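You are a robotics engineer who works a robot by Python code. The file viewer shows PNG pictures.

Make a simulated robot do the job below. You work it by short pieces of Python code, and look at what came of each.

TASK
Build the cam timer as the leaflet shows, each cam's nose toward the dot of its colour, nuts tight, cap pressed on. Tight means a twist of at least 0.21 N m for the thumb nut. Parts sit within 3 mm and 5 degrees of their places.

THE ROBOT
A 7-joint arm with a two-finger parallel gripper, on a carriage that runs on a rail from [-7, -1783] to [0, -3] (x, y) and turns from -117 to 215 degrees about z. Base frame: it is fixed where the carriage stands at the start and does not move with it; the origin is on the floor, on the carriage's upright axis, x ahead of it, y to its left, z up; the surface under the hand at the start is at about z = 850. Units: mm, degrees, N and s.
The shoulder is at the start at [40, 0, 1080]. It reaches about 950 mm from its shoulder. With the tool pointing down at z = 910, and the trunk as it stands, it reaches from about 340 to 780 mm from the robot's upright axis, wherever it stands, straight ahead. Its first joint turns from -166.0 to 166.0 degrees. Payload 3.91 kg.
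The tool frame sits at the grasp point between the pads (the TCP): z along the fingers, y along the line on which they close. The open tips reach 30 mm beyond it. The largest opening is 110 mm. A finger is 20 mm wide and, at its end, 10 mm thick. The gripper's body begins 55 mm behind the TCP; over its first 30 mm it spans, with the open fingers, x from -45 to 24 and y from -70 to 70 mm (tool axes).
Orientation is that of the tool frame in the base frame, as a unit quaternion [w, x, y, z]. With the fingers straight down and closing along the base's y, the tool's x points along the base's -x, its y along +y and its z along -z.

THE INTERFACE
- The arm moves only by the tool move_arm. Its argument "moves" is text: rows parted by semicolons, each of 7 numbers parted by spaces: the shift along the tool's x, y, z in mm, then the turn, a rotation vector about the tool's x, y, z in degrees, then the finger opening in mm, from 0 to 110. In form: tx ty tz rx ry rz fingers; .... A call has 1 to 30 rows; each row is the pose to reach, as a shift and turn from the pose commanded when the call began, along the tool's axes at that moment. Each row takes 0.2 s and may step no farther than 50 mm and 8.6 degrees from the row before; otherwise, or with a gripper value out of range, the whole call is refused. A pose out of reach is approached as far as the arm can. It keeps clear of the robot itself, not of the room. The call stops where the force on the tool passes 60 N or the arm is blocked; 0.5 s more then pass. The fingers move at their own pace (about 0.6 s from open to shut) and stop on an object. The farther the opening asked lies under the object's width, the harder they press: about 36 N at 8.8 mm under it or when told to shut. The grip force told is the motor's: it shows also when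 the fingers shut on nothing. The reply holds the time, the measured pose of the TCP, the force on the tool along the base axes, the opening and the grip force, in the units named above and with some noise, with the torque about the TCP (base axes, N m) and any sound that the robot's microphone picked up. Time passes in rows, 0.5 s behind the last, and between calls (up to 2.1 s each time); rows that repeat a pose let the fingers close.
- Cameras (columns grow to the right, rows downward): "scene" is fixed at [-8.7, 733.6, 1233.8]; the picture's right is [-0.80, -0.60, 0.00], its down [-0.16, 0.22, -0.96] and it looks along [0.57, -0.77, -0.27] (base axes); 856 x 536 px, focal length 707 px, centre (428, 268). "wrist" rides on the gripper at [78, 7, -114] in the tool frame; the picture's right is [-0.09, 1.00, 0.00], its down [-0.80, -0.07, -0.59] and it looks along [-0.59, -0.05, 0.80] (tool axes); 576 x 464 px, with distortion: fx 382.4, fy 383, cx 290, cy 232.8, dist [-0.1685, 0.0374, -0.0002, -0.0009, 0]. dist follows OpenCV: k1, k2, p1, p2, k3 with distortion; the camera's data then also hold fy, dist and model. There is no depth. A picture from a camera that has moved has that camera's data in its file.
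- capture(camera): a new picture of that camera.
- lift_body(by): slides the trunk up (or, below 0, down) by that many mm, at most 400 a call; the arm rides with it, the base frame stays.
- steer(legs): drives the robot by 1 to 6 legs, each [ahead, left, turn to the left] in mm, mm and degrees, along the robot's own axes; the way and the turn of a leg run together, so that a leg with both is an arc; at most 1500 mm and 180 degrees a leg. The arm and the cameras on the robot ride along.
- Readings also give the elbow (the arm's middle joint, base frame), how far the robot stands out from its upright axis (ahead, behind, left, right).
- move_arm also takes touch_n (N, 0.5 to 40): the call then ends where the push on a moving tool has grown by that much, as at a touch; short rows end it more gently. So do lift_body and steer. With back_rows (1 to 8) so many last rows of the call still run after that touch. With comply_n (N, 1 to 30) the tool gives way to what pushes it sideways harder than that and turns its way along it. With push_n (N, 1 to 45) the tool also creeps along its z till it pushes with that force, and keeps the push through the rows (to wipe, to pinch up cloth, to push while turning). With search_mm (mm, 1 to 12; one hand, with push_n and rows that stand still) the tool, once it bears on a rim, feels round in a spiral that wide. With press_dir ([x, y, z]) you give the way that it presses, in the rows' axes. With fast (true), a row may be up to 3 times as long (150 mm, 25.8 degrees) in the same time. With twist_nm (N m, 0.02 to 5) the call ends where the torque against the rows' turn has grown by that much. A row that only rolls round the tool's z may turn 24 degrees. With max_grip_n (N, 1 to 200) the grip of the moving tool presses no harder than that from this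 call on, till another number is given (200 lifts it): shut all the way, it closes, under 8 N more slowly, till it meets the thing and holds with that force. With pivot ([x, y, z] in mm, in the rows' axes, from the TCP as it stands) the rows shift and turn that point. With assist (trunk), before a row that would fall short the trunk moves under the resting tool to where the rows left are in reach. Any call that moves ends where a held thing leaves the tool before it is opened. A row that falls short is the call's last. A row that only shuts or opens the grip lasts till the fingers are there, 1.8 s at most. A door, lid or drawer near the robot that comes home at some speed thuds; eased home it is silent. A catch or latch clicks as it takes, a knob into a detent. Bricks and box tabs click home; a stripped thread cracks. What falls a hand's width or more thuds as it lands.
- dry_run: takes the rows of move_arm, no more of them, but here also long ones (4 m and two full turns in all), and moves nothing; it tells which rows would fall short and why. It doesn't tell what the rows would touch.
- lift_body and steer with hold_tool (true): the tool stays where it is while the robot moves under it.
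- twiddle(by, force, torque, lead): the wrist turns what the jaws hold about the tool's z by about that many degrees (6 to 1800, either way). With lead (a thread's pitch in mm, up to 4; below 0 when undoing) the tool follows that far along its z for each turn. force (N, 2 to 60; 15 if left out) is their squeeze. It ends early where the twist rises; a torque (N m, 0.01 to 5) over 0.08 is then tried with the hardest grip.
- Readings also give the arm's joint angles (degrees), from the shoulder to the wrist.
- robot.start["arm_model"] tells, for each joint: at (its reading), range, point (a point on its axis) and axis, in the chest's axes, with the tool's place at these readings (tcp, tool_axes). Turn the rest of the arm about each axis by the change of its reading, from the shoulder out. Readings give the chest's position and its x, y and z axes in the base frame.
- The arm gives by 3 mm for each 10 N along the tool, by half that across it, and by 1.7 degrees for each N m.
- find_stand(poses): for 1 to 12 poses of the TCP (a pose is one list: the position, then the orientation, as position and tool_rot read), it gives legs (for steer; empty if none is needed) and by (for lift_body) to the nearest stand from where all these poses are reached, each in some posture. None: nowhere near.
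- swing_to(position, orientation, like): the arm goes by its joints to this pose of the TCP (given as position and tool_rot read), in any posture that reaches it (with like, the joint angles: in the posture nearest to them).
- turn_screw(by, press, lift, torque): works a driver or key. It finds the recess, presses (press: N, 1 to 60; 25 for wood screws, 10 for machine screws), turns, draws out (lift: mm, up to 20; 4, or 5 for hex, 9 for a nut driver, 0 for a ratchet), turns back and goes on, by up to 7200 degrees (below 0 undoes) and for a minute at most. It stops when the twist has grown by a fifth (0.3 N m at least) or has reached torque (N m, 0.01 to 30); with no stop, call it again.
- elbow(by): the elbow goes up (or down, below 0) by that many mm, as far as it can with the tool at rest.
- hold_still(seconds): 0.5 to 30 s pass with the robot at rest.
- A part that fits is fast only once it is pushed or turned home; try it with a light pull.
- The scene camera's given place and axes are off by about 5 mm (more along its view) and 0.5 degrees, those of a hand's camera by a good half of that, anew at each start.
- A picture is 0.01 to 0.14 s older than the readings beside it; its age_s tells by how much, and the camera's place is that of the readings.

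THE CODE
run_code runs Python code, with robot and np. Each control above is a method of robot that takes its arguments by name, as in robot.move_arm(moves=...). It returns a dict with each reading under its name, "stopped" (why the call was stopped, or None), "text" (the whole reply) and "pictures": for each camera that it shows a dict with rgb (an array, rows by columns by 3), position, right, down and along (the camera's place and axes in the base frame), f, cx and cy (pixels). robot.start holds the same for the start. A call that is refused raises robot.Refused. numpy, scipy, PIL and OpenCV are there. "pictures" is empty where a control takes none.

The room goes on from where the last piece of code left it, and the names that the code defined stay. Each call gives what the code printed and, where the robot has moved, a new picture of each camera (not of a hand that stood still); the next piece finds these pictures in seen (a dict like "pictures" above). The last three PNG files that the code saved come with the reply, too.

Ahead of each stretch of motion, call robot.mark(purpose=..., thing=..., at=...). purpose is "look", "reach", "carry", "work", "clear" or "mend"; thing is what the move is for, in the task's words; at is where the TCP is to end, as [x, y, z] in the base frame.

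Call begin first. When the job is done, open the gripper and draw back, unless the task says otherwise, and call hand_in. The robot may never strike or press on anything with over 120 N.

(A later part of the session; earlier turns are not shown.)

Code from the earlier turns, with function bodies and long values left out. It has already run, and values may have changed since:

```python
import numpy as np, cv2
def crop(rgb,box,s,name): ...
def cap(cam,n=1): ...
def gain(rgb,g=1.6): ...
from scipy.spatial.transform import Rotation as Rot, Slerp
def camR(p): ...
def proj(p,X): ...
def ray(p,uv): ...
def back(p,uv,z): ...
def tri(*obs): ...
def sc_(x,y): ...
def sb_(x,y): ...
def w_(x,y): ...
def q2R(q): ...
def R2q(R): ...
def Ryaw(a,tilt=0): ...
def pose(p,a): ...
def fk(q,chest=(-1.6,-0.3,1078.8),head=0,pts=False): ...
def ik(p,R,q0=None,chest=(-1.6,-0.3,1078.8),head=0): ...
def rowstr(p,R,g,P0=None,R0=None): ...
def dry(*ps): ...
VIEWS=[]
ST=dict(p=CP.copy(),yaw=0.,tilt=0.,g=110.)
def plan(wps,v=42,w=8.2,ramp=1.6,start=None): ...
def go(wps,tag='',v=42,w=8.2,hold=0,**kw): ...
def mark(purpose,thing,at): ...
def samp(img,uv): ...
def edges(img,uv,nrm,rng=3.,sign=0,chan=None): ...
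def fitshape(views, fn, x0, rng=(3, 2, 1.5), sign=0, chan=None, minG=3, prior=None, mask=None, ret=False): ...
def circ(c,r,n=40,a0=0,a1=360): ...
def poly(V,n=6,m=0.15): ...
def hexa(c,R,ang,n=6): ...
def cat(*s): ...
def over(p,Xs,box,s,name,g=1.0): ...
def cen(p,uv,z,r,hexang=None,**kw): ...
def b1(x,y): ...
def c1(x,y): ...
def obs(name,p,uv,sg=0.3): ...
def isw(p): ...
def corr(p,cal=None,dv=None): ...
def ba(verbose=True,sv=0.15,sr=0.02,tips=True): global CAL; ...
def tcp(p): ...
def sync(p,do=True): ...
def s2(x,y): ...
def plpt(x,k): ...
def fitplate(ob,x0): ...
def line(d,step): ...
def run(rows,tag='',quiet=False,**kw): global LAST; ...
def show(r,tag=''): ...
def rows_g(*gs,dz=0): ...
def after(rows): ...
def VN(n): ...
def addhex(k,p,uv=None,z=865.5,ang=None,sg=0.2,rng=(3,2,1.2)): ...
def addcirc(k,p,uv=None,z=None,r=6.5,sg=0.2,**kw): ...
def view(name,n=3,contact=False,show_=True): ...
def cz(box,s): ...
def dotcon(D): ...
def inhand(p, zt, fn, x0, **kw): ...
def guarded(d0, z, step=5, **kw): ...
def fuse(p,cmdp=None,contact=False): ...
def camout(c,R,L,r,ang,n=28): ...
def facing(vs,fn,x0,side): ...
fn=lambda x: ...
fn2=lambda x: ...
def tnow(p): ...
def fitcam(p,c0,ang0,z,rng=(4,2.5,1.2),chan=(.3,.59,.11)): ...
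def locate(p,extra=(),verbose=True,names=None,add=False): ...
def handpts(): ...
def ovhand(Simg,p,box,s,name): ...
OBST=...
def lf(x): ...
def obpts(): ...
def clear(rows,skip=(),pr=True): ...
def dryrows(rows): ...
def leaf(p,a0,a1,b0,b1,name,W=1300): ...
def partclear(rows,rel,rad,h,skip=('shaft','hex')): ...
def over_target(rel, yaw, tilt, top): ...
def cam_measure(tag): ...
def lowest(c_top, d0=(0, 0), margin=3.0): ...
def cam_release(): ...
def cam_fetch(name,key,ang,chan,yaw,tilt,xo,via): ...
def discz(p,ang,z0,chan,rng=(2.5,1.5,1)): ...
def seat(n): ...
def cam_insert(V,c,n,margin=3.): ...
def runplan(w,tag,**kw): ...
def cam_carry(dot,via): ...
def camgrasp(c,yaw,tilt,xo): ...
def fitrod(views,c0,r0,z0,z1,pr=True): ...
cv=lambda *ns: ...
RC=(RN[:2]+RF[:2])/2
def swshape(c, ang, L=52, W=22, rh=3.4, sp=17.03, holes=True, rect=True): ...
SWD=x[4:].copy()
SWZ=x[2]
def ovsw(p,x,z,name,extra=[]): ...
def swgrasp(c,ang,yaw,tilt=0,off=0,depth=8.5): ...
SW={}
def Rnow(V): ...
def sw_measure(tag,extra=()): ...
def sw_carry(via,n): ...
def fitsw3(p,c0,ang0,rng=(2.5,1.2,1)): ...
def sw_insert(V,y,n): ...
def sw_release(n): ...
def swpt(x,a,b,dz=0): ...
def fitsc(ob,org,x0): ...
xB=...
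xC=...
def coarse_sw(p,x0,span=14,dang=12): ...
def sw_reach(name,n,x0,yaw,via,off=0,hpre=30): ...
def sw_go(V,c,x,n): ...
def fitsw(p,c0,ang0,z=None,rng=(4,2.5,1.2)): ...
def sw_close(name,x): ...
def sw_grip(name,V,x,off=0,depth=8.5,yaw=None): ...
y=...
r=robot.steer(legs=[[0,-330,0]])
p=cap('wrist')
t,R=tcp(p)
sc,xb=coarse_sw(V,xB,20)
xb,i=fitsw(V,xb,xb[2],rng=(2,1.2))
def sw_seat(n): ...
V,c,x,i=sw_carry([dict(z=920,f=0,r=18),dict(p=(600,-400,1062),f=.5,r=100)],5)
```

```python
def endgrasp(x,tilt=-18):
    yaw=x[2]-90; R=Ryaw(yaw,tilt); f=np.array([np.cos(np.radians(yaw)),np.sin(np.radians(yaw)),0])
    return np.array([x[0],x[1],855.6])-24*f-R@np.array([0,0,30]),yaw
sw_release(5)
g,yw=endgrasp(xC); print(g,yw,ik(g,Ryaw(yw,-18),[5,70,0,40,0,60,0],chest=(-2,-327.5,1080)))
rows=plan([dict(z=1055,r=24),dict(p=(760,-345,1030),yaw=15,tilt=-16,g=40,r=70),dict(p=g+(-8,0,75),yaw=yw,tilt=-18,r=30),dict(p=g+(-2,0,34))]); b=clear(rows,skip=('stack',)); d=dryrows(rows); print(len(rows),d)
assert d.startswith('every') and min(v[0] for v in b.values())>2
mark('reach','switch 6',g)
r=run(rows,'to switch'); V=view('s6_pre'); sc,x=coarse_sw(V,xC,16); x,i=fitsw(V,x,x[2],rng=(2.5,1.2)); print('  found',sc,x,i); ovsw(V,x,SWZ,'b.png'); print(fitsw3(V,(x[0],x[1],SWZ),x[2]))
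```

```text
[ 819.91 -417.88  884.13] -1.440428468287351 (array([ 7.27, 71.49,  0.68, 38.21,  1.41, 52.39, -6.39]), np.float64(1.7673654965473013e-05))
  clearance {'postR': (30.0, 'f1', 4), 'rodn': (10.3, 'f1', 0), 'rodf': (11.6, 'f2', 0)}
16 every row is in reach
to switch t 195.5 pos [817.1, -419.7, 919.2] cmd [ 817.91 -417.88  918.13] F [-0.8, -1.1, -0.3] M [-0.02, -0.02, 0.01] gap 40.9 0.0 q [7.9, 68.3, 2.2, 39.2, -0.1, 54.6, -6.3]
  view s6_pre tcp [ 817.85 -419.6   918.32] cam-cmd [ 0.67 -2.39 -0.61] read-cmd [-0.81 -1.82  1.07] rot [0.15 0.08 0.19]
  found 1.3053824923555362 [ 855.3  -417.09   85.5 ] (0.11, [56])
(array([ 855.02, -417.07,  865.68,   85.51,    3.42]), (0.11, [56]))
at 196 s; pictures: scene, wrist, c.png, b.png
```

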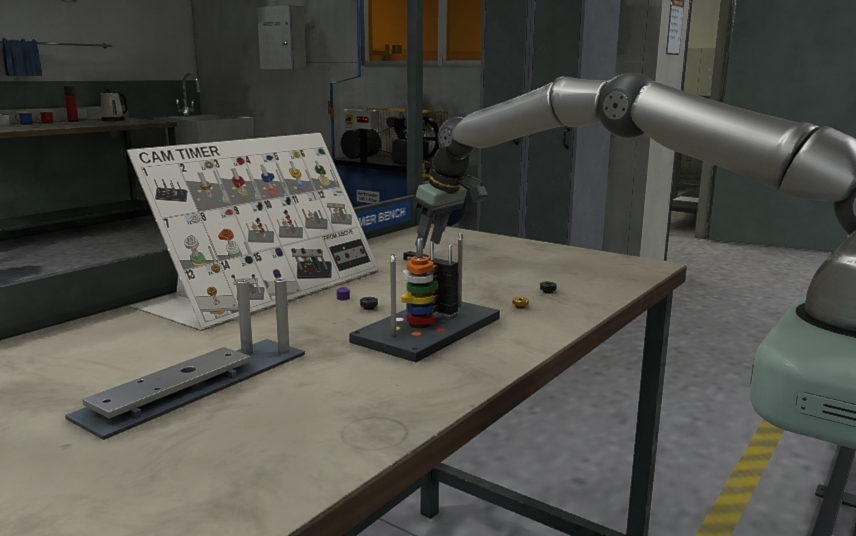

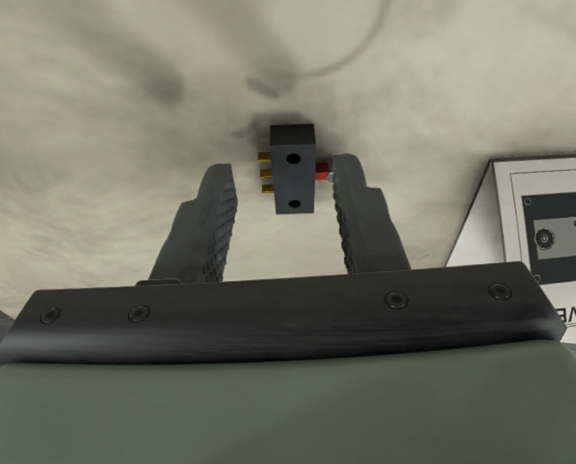

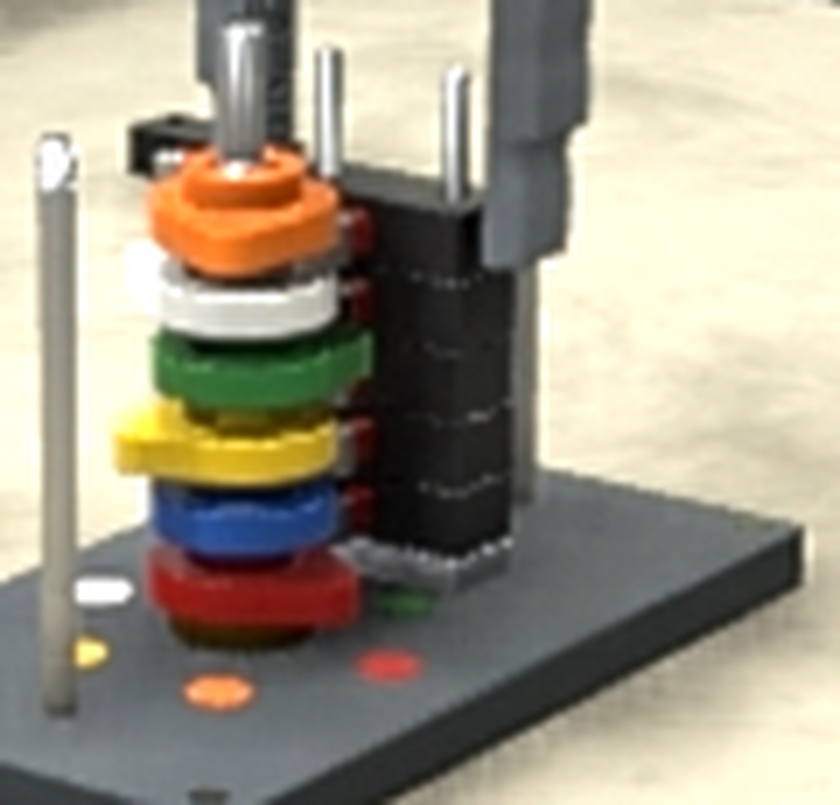

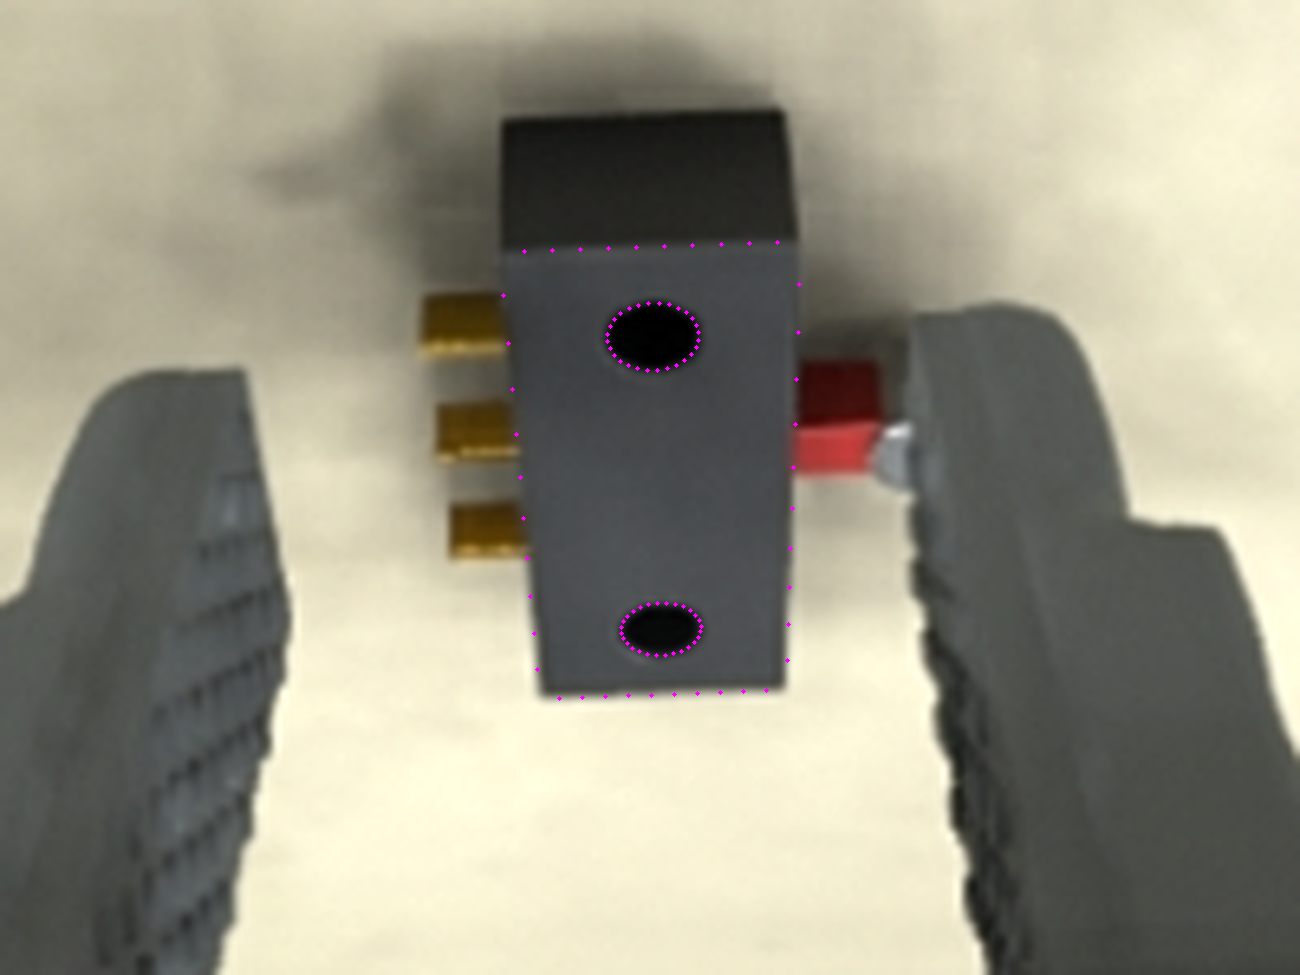

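```python
x=np.array([855.1,-417.08,85.5]); g,yw=endgrasp(x); tgt=ST['p']+g-tnow(V)
r=go([dict(p=tgt+(0,0,18),yaw=yw,g=33,r=8),dict(p=tgt)],'down',v=15)
V=view('s6_at'); sc,x=coarse_sw(V,x,4,2); x,i=fitsw(V,x,x[2],rng=(2.5,1.2)); y,i=fitsw3(V,(x[0],x[1],SWZ),x[2]); print(x,y,i)
tip=lambda xx:V['tcp']+V['R']@np.array([xx,0,30]); f=np.array([np.cos(np.radians(yw)),np.sin(np.radians(yw)),0])
print('far corner along',(tip(-10)-y[:3])@f,'low corner z',tip(10)[2]-y[2]+SWZ,'side',(V['R'].T@(y[:3]-V['tcp'])))
ovsw(V,y[[0,1,3]],y[2],'b.png')
```

```text
down t 196.6 pos [821.9, -414.4, 885.8] cmd [ 821.99 -412.75  883.94] F [0.1, 0.4, -1.1] M [0.03, 0.03, 0.02] gap 33.9 0.1 q [6.7, 71.8, 1.0, 37.5, -0.1, 52.9, -2.4]
  view s6_at tcp [ 822.19 -414.47  884.5 ] cam-cmd [ 0.57 -2.56 -0.49] read-cmd [-0.09 -1.65  1.86] rot [0.08 0.07 0.3 ]
[ 853.93 -419.02   85.69] [ 855.08 -419.2   864.5    85.68    3.39] (0.12, [56])
far corner along -14.418585465178742 low corner z 853.7823706918368 side [-25.39  -2.33  29.23]
at 197 s; pictures: scene, wrist, b.png
```

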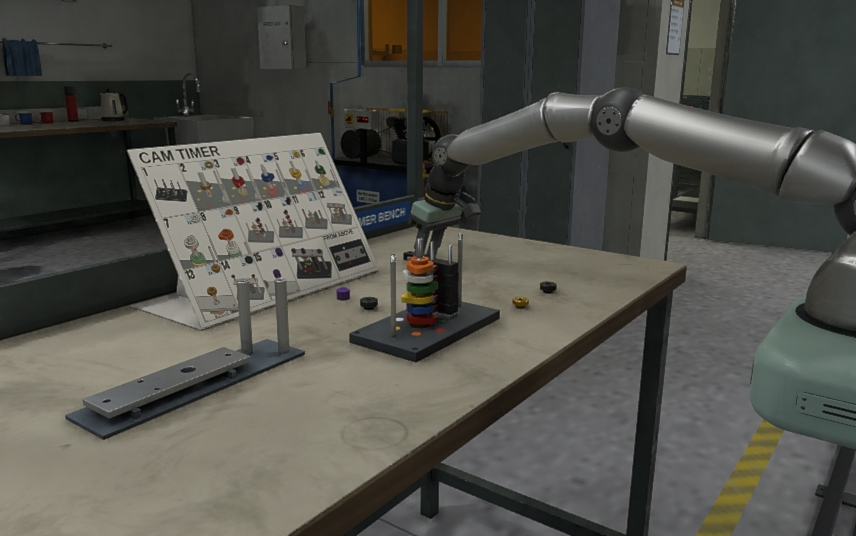

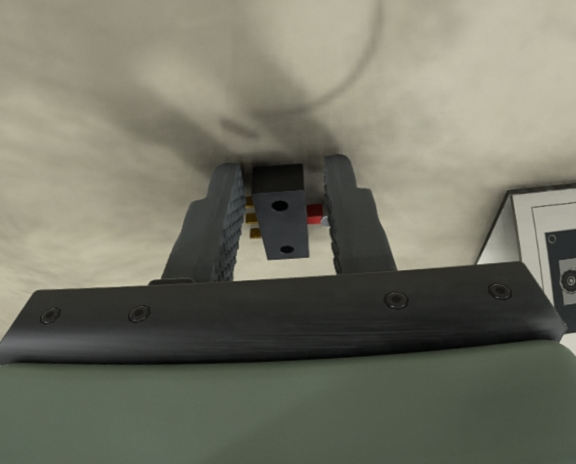

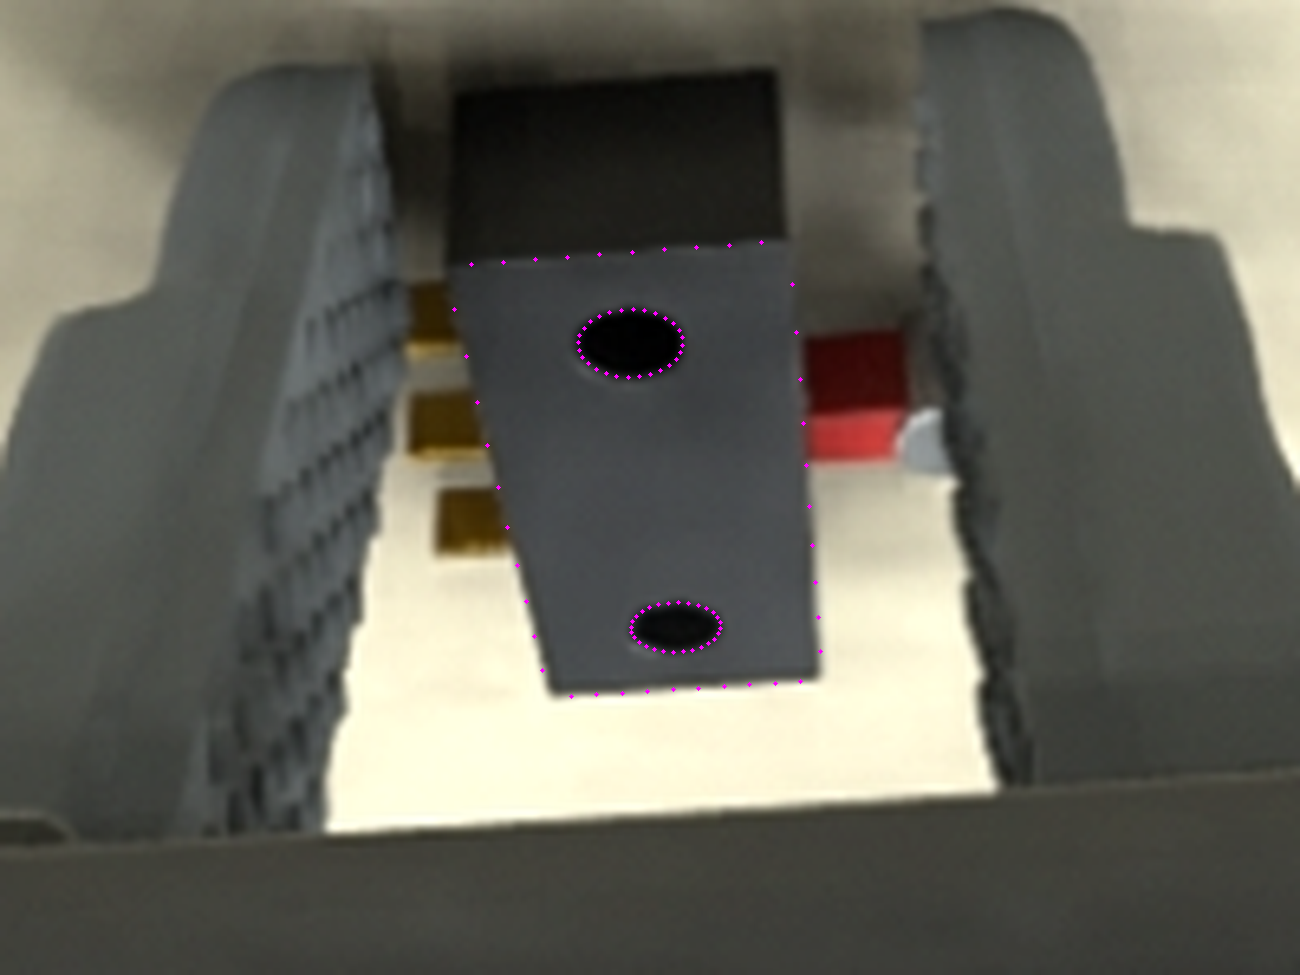

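```python
r=go([dict(d=Ryaw(ST['yaw'],-18)@np.array([0,-1.8,0]),g=12)],'grip',max_grip_n=32,hold=2)
V=view('s6_grip'); sc,x=coarse_sw(V,x,4,2); x,i=fitsw(V,x,x[2],rng=(2.5,1.2))
def fitsw4(p,c0,ang0):
    # holes and outline together, with the pitch about the closing axis free
    R=Ryaw(ang0-90,0); ax=R[:,1]
    def fn(y):
        X,N=swshape(y[:3],y[3],SWD[0],SWD[1],y[4],SWD[3]); Q=Rot.from_rotvec(ax*np.radians(y[5])); return Q.apply(X-y[:3])+y[:3],N
    return fitshape([corr(p)],fn,[*c0,ang0,3.45,0],rng=(2,1.2,1),minG=1.2,prior=[0,0,0,0,0,.3])
y,i=fitsw3(V,(x[0],x[1],SWZ),x[2]); print(y,i,fitsw4(V,y[:3],y[3]))
y[:3]=(y[:3]+np.r_[x[:2],SWZ])/2; rel=V['R'].T@(y[:3]-V['tcp']); e=np.degrees(Rot.from_matrix(V['R']@Ryaw(ST['yaw'],-18).T).as_rotvec()); print(rel,e)
SW.update(name='s6',rel=rel,dang=y[3]-ST['yaw']-e[2]); assert 19<r['finger_gap']<23
V,c,x,i=sw_carry([dict(d=(-4,0,40),f=0,r=20),dict(p=(700,-290,1066),f=.6,r=90)],6)
print(fitsw3(V,(x[0],x[1],c[2]),x[2]),fitsw4(V,c,x[2]))
```

```text
grip t 198.0 pos [821.1, -415.3, 885.3] cmd [ 821.85 -414.54  883.94] F [-0.3, -0.3, 0.6] M [0.0, 0.0, 0.03] gap 21.1 31.9 q [6.7, 71.8, 0.8, 37.5, -0.1, 52.8, -1.9]
   | mean force: [-0.18, -0.85, 0.23]
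  view s6_grip tcp [ 822.18 -415.06  885.08] cam-cmd [ 1.57 -0.5   1.42] read-cmd [-0.75 -0.76  1.36] rot [ 0.02  0.02 -0.15]
[ 856.32 -418.43  864.9    83.47    3.4 ] (0.11, [56]) (array([ 856.68, -418.49,  864.62,   83.39,    3.4 ,   -0.17]), (0.11, [93]))
[-26.16  -0.58  29.44] [ 0.02  0.02 -0.15]
place yaw 1.5834357310447444 [ 555.65 -131.07 1021.02]
  clearance {'shaft': (37.3, 'f1', 12), 'postR': (36.9, 'f2', 12), 'rodn': (12.8, 'f2', 12), 'rodf': (34.0, 'f2', 12), 'stack': (32.0, 'f1', 12)}
  part clearance {'postR': 37.6}
14 every row is in reach
carry t 201.3 pos [555.3, -133.2, 1021.7] cmd [ 555.65 -131.07 1021.02] F [0.3, -0.3, 0.0] M [0.0, 0.04, -0.03] gap 21.1 31.9 q [-25.0, 23.8, -2.0, 105.0, -10.5, 34.7, 29.4]
  located s6_over ['yellow', 'orange', 'red'] dv [ 0.1  -0.2  -0.05 -0.01 -0.01 -0.03] rms 0.30 tcp [ 555.4  -132.55 1021.61] err [-0.24 -1.48  0.59]
  pred [ 589.46 -132.26 1001.82] 89.7 fit [ 589.46 -132.32   89.77] (0.1, [56]) to rods (pred) [0.17 1.55] (fit) [0.17 1.61] turn -0.07 lean [-0.2  -0.21]
(array([ 588.94, -132.3 , 1002.21,   89.76,    3.41]), (0.1, [56])) (array([ 589.57, -132.36, 1001.74,   89.79,    3.41,   -0.27]), (0.1, [86]))
at 201 s; pictures: scene, wrist, a.png
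```

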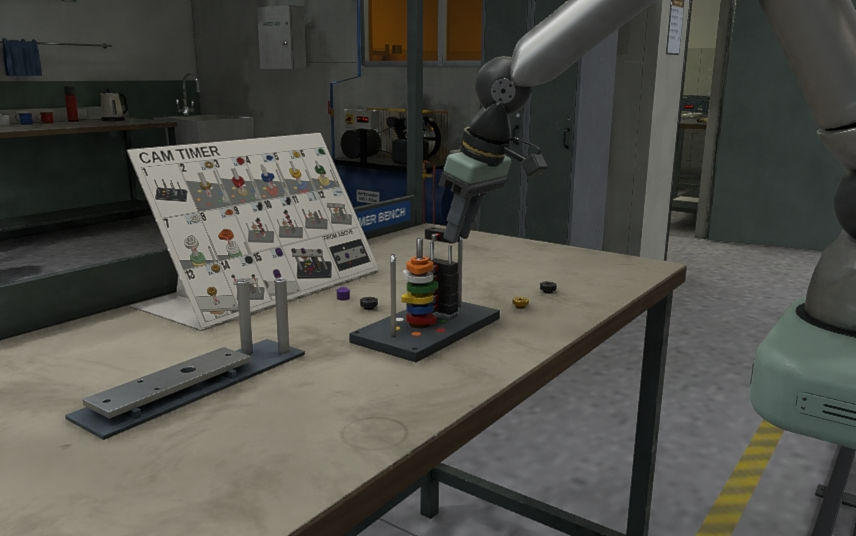

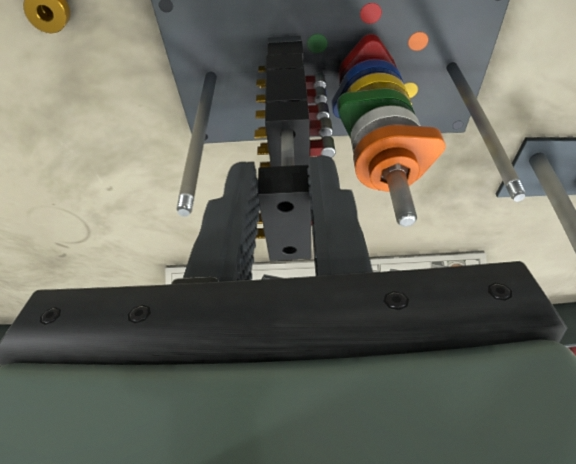

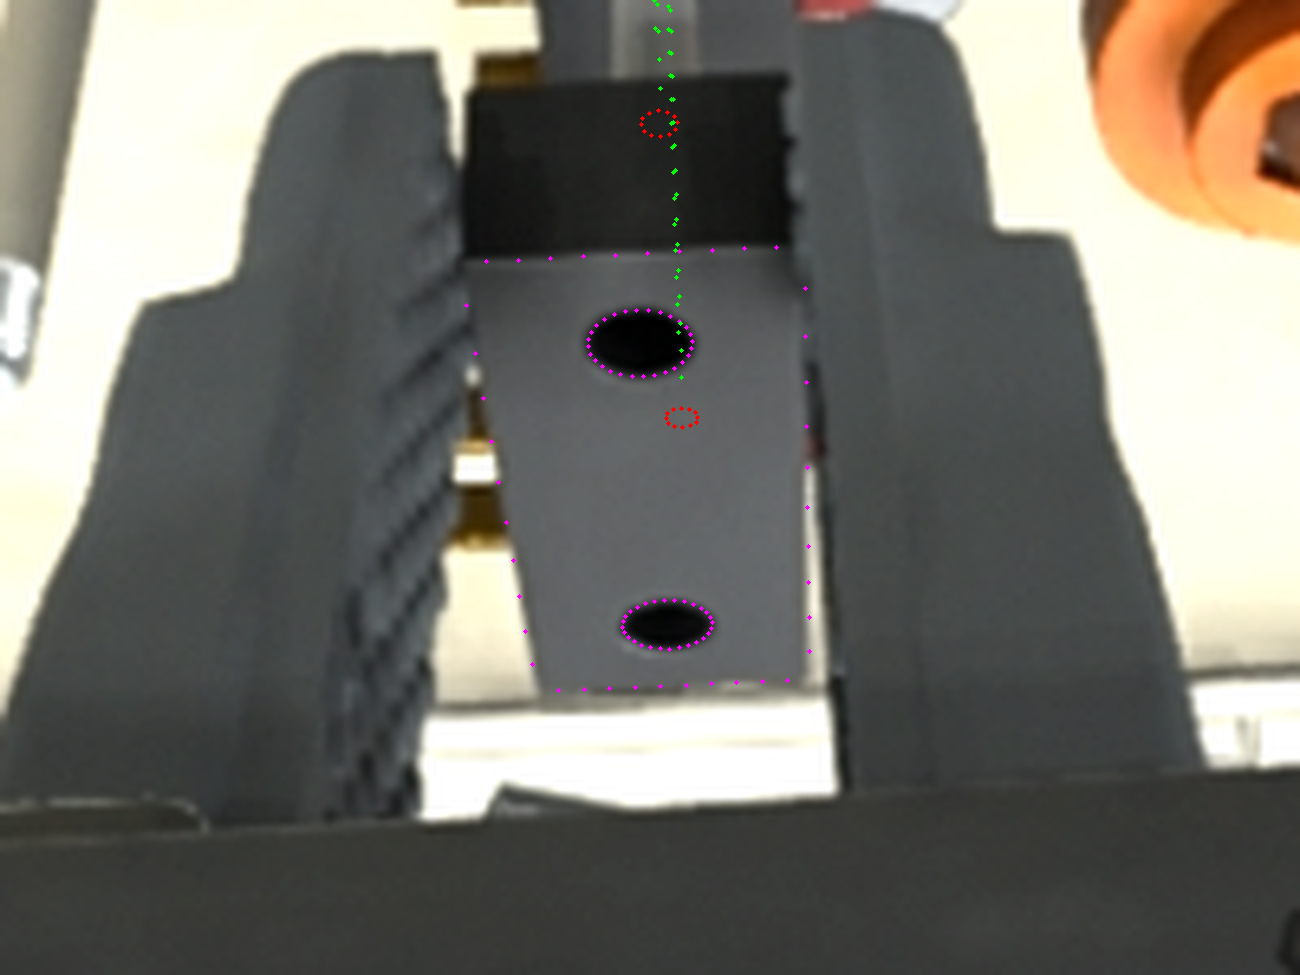

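```python
y=np.array([589.4,-132.32,1001.85,89.77]); d=RC-y[:2]; z0=ST['p'][2]; z=z0+(sw_seat(6)+.3-y[2])
a=guarded(d,z,step=2.5)
r=run(a,'slide',touch_n=4)
V=view('s6_low',contact=bool(r['stopped']),show_=False); locate(V); c=tnow(V)+Rnow(V)@SW['rel']; print('  top of switch',c,'above seat',c[2]-sw_seat(6))
crop(V['rgb'],(160,60,460,280),4.5,'a.png')
```

```text
slide t 204.7 pos [557.2, -131.0, 988.6] cmd [ 555.87 -129.46  989.47] F [-0.2, 0.7, 1.6] M [0.01, -0.03, 0.01] gap 21.1 32.0 q [-25.7, 26.8, -2.6, 106.3, -11.2, 30.4, 30.6]
   | stopped in row 13: the force on the tool changed by as much as was asked; the commanded pose now lies on the row's line, as far along as the tool got
  located s6_low ['yellow', 'orange', 'red', 'scrA', 'scrB', 'scrC'] dv [-0.13  0.22 -0.17 -0.01  0.    0.12] rms 0.47 tcp [ 556.42 -130.84  988.73] err [ 0.54 -1.39 -0.74]
  top of switch [ 590.48 -130.58  968.96] above seat -1.0430993617864033
at 205 s; pictures: scene, wrist, a.png
```

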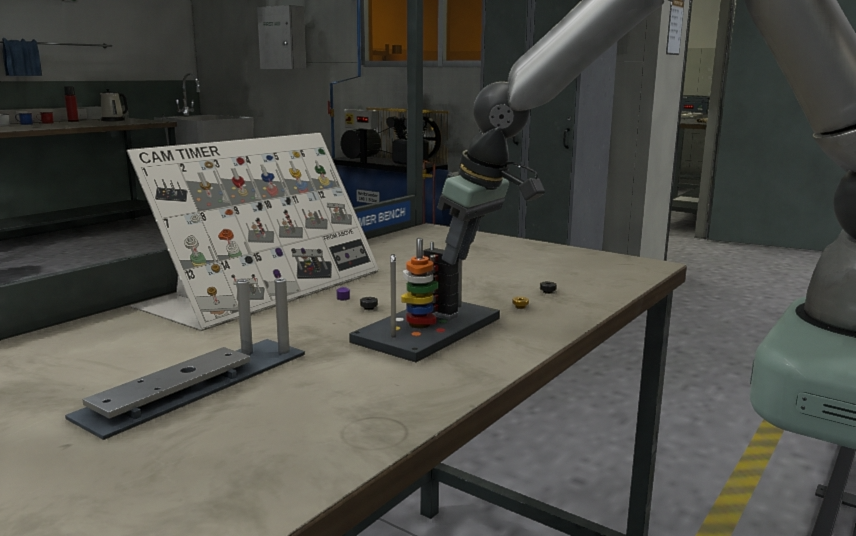

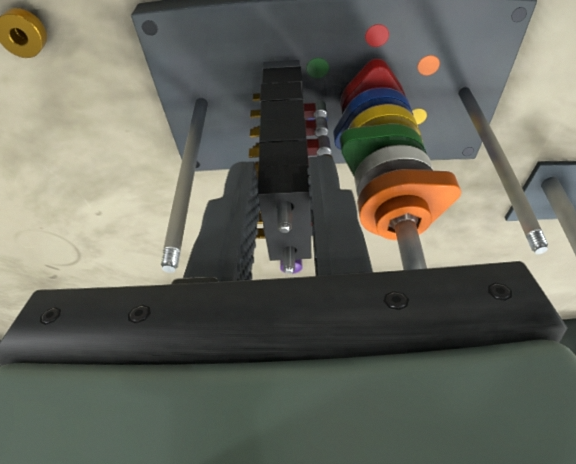

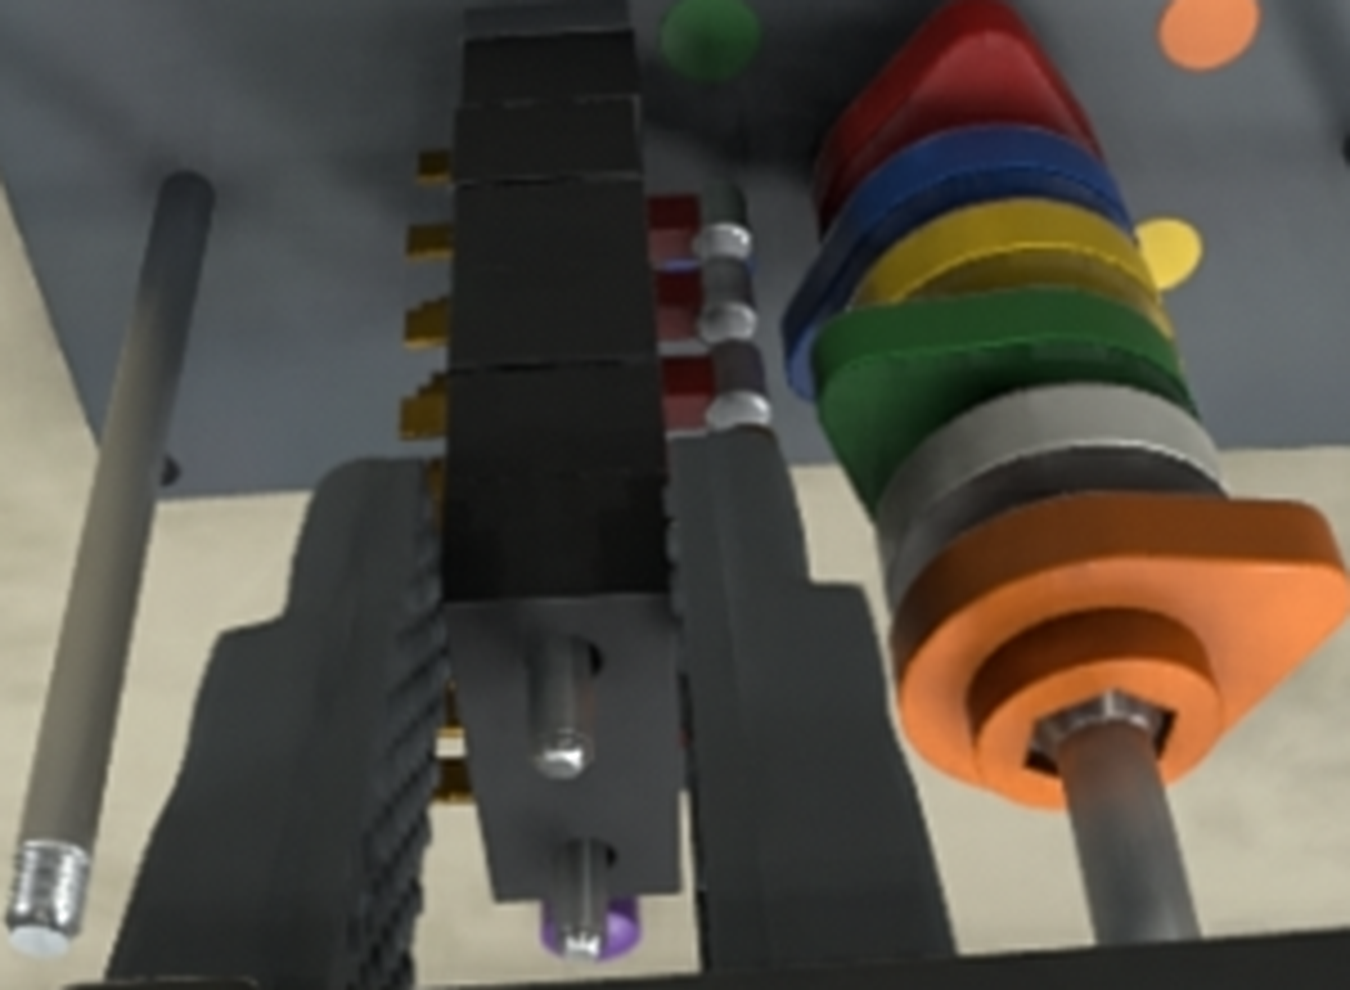

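```python
mark('clear','switch 6',(580,-129,1052))
r=run(rows_g(24,32),'release',quiet=True)
rows=plan([dict(z=1025,r=20),dict(p=(590,-125,1052),tilt=0,yaw=12)]); clear(rows,skip=('stack',))
r=run(rows,'up'); V=view('pre_steer2'); locate(V); t0=tnow(V); R0=Rnow(V)
S8=cap('scene',3); crop(gain(S8['rgb'],2),(340,225,510,365),7,'c.png')
mark('reach','spacer 1',(692.4,104.2,962))
r=robot.steer(legs=[[0,325,0]]); LAST=r; print(r['text'])
p=cap('wrist'); t,R=tcp(p); print(t,np.degrees(Rot.from_matrix(R@R0.T).as_rotvec()),t-t0,np.array(r['position'])-t0)
```

```text
clearance {'shaft': (22.6, 'f1', 1), 'hex': (25.5, 'f1', 0), 'postR': (27.6, 'f2', 0), 'rodn': (11.0, 'f2', 0), 'rodf': (30.2, 'f2', 0)}
up t 207.4 pos [590.2, -126.2, 1050.9] cmd [ 590. -125. 1052.] F [0.0, -0.6, 0.3] M [0.01, 0.02, -0.02] gap 32.2 0.1 q [-16.7, 34.2, 5.4, 80.6, -3.5, 65.3, 10.2]
  view pre_steer2 tcp [ 590.76 -126.76 1051.97] cam-cmd [ 1.66 -3.11  1.02] read-cmd [ 0.2 -1.2 -1.1] rot [-0.27 -0.05  0.26]
  located pre_steer2 ['orange', 'red', 'scrA', 'scrD', 'nut2'] dv [ 0.    0.18 -0.32  0.03  0.02 -0.03] rms 0.25 tcp [ 590.76 -126.58 1051.65] err [ 0.76 -1.58 -0.35]
time: 209.7
position: [591.7, 199.0, 1053.7]
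tool_rot: [0.001, -0.105, 0.994, -0.002]
force: [0.3, 0.9, -0.6]
wrist_torque: [0.01, 0.04, -0.05]
finger_gap: 32.2
gripper_force: 0.0
joint angles: [-16.8, 34.2, 5.3, 80.7, -3.5, 65.2, 10.4]
elbow: [272.2, 69.3, 1372.0]
trunk travel left (down, up): [-525.0, 65.0]
robot x, y, heading: [-3.2, -1.8, -0.1]
stands out: [643.0, 209.0, 263.0, 1991.0]
chest position: [-0.2, -2.2, 1080.7]
chest axes: [[1.0, -0.0032, 0.0], [0.0032, 1.0, 0.0], [0.0, 0.0, 1.0]]
[ 591.9   198.01 1051.55] [ 0.01 -0.03 -0.01] [  1.14 324.59  -0.1 ] [  0.94 325.58   2.05]
at 210 s; pictures: scene, wrist, c.png
```

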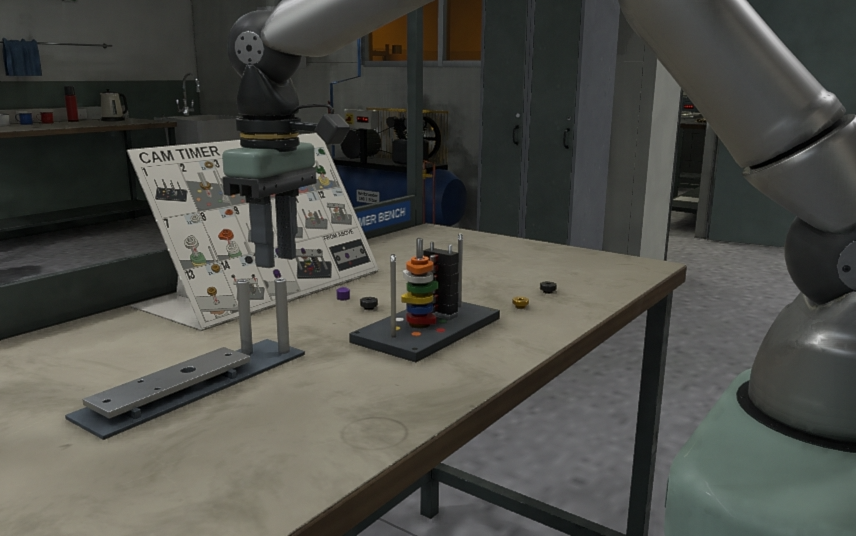

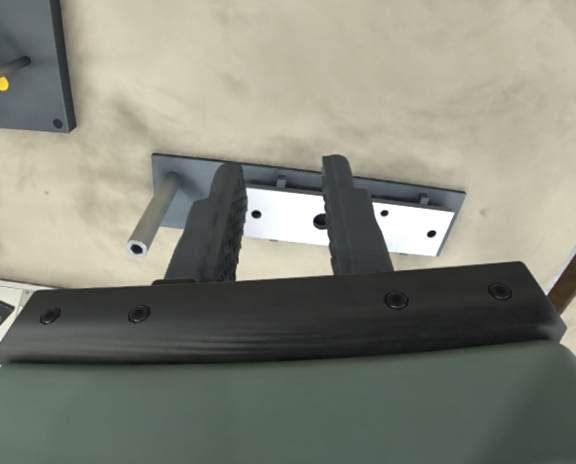

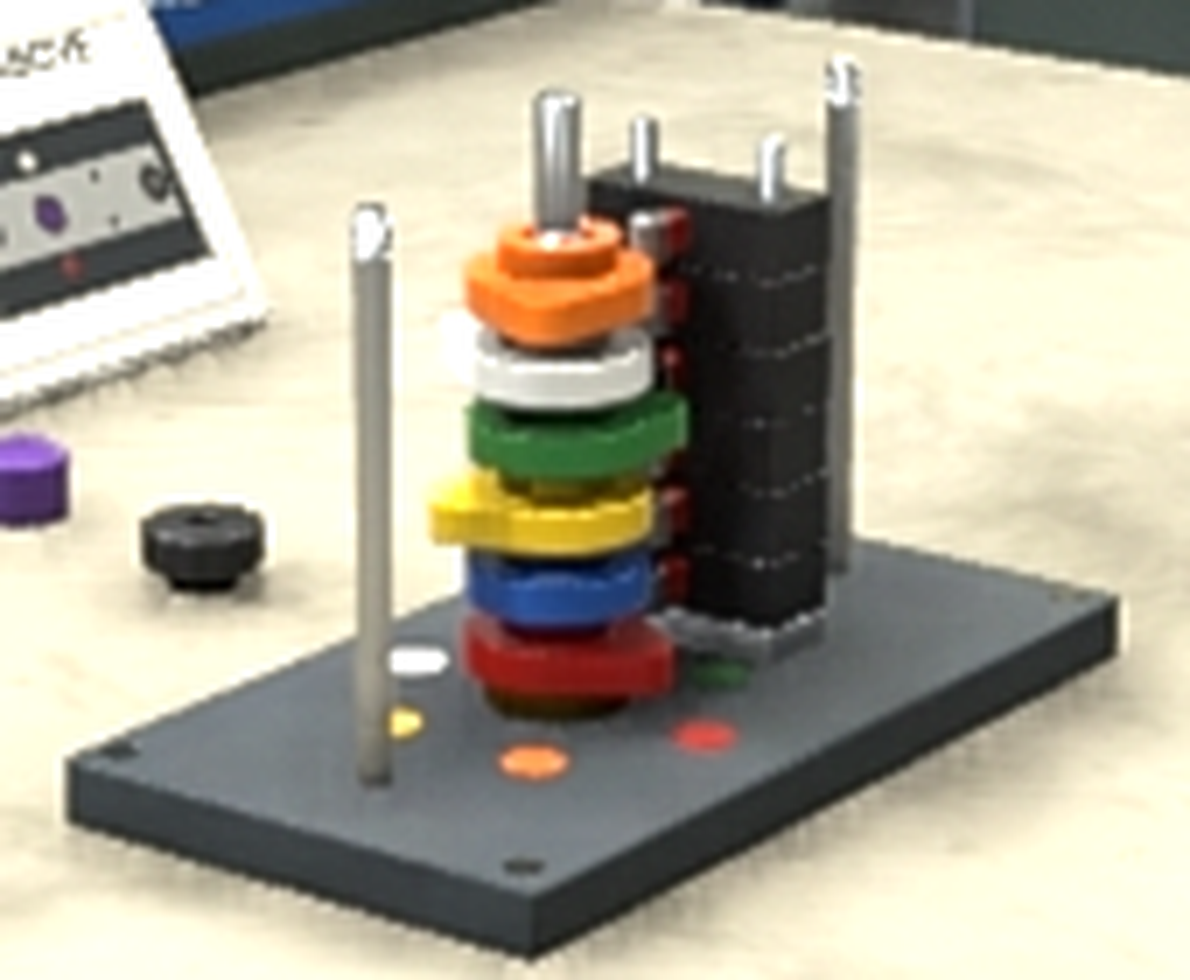

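```python
ST['p']=ST['p']+(1.1,325.0,0)
V=view('post_steer2'); locate(V)
def fitsp(p,c0,z,rng=(4,2,1.2)):
    return fitshape([corr(p)],lambda x:cat(circ((x[0],x[1],z),x[2],36)),[c0[0],c0[1],4.6],rng=rng,sign=1,minG=2)
def sp_reach(name,key,yaw,via):
    c0=OBST[key][0]; rows=plan(via+[dict(p=(c0[0],c0[1],1035),yaw=yaw,g=32,r=18),dict(z=1002)]); b=clear(rows,skip=('stack',)); d=dryrows(rows); print(len(rows),d)
    assert d.startswith('every') and min(v[0] for v in b.values())>2
    mark('reach',name,(c0[0],c0[1],962)); r=run(rows,'to spacer'); V=view(key+'_pre')
    x,i=fitsp(V,c0,960.6); print(x,i,c0); pc=corr(V)
    over(pc,[(circ((x[0],x[1],960.6),x[2])[0],(255,0,255)),(circ((x[0],x[1],960.6),8)[0],(255,0,255)),(circ((x[0],x[1],853.6),8)[0],(0,255,0))],(220,50,350,220),7,'b.png'); return V,x
V,x=sp_reach('spacer 1','sp1',43,[])
```

```text
view post_steer2 tcp [ 591.67  198.78 1052.51] cam-cmd [ 0.8  -1.99 -0.45] read-cmd [ 0.6 -1.   1.7] rot [-0.23 -0.07  0.22]
  located post_steer2 ['scrB'] dv [-0.    0.3  -0.18  0.04  0.01  0.01] rms 0.17 tcp [ 591.67  199.08 1052.33] err [ 0.57 -0.92  0.33]
  clearance {'sp1': (13.8, 'f1', 4), 'sp2': (36.5, 'f1', 4)}
6 every row is in reach
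to spacer t 211.4 pos [693.7, 103.6, 1003.9] cmd [ 692.41  104.15 1002.  ] F [0.6, 0.1, -0.8] M [-0.05, -0.02, -0.02] gap 32.2 0.0 q [-4.3, 49.6, 10.2, 61.5, -8.7, 69.6, -29.3]
  view sp1_pre tcp [ 694.05  103.66 1002.68] cam-cmd [ 2.73 -0.65 -0.24] read-cmd [ 1.29 -0.55  1.9 ] rot [-0.53 -0.19  0.31]
[692.31 103.37   4.63] (0.1, [36]) [692.41 104.15 960.61]
at 211 s; pictures: scene, wrist, b.png
```

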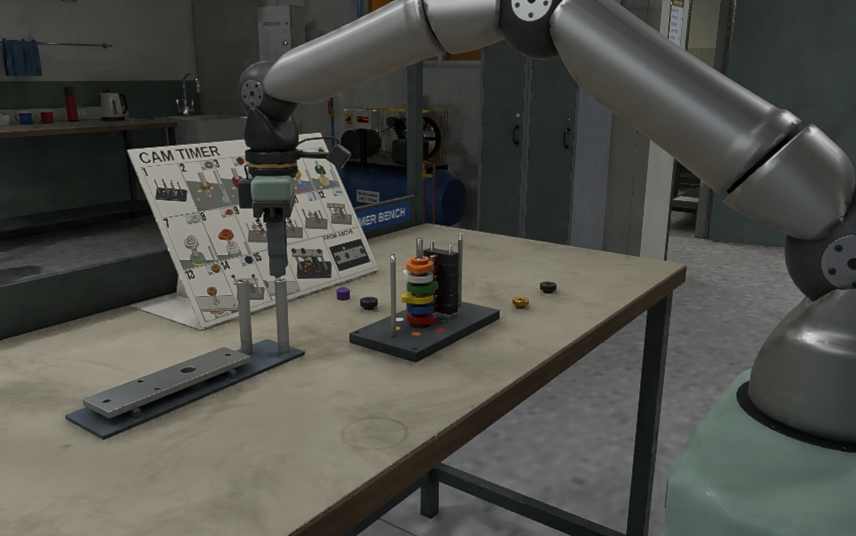

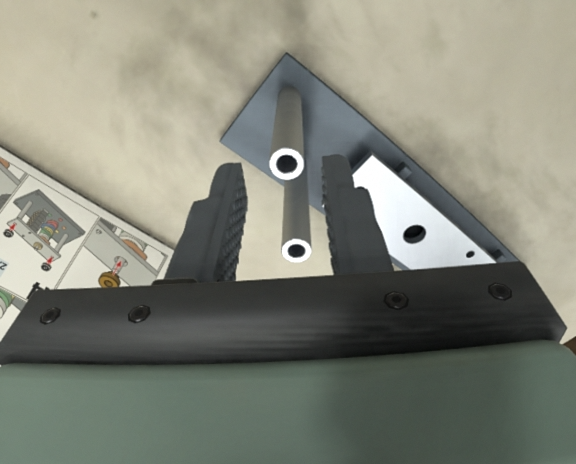

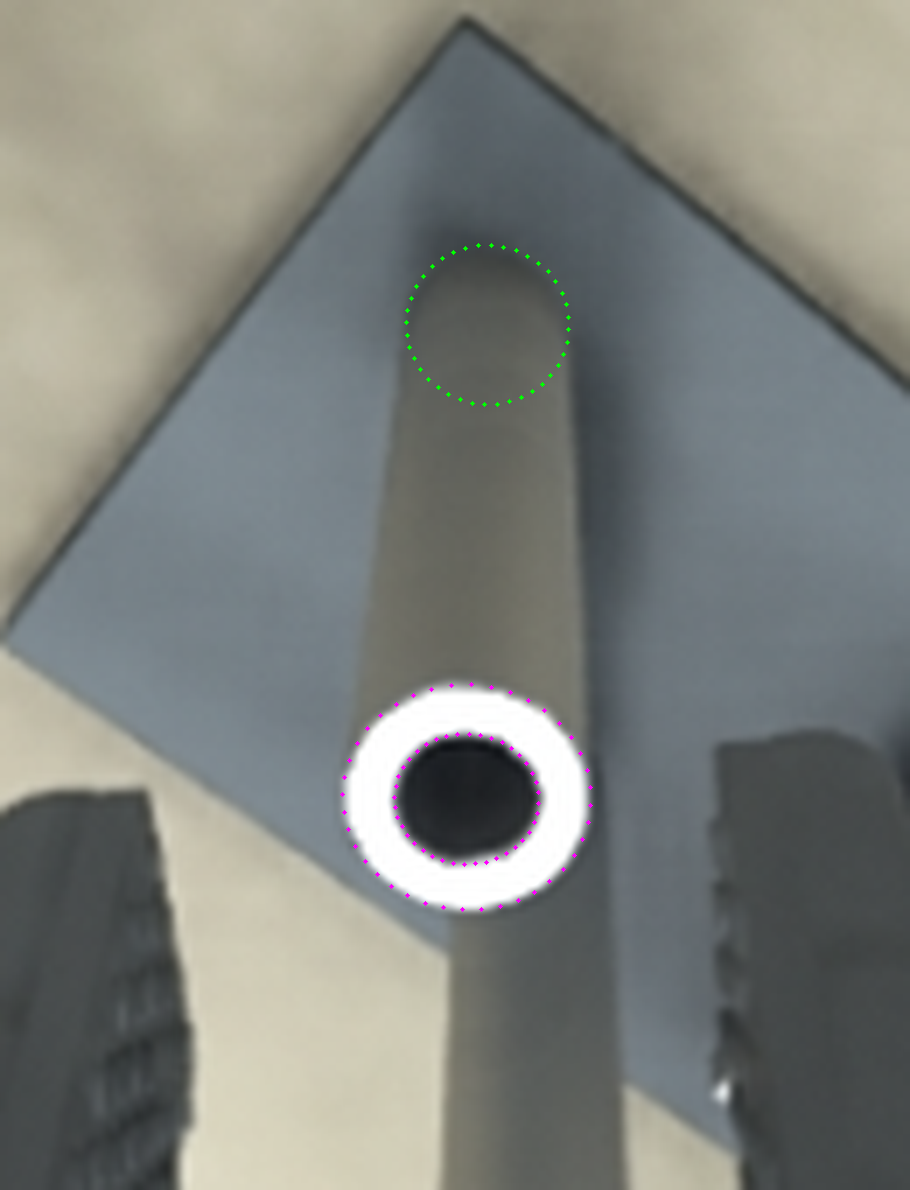

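```python
SP={}
def sp_grip(key,V,x):
    tgt=ST['p']+np.r_[x[:2],962]-tnow(V)
    r=go([dict(p=tgt+(0,0,30),r=8,g=28),dict(p=tgt)],'down',v=16)
    V=view(key+'_at'); x,i=fitsp(V,x,960.6); rel=V['R'].T@(np.r_[x[:2],960.6]-V['tcp']); print(x,i,rel)
    assert abs(rel[1])<3 and abs(rel[0])<4 and i[0]<.3
    r=go([dict(d=V['R']@np.array([0,rel[1]*.8 if abs(rel[1])>.7 else 0,0]),g=7)],'grip',max_grip_n=25,hold=1)
    V=view(key+'_grip'); x,i=fitsp(V,x,960.6); rel=V['R'].T@(np.r_[x[:2],960.6]-V['tcp']); print(x,i,rel)
    SP.update(key=key,rel=rel,axis=V['R'].T@np.array([0,0,-1.])); pc=corr(V)
    over(pc,[(circ((x[0],x[1],960.6),x[2])[0],(255,0,255)),(circ((x[0],x[1],960.6),8)[0],(255,0,255)),(circ((x[0],x[1],853.6),8)[0],(0,255,0))],(220,80,350,265),6,'b.png')
    OBST.pop(key)
sp_grip('sp1',V,x)
```

```text
down t 212.8 pos [692.2, 104.6, 960.8] cmd [690.67 103.86 961.32] F [0.4, 0.3, -0.2] M [-0.01, 0.0, 0.01] gap 27.8 0.0 q [-4.3, 51.6, 9.8, 64.6, -9.1, 64.5, -28.9]
  view sp1_at tcp [692.46 104.   960.66] cam-cmd [ 2.86 -0.39 -1.1 ] read-cmd [ 1.53  0.74 -0.52] rot [-0.42 -0.16  0.25]
[692.81 104.3    4.75] (0.11, [36]) [-0.45 -0.02  0.06]
grip t 213.8 pos [692.2, 104.6, 960.3] cmd [690.67 103.86 961.32] F [0.1, -0.1, -0.2] M [0.0, -0.02, -0.04] gap 15.2 23.2 q [-4.3, 51.6, 9.9, 64.5, -9.1, 64.6, -28.9]
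   | mean force: [-0.33, 0.07, 0.03]
  view sp1_grip tcp [692.17 103.67 961.22] cam-cmd [ 2.16 -1.21  0.78] read-cmd [ 1.53  0.74 -1.02] rot [-0.51 -0.21  0.12]
[692.83 104.26   4.8 ] (0.08, [36]) [-0.89 -0.02  0.62]
at 214 s; pictures: scene, wrist, b.png
```

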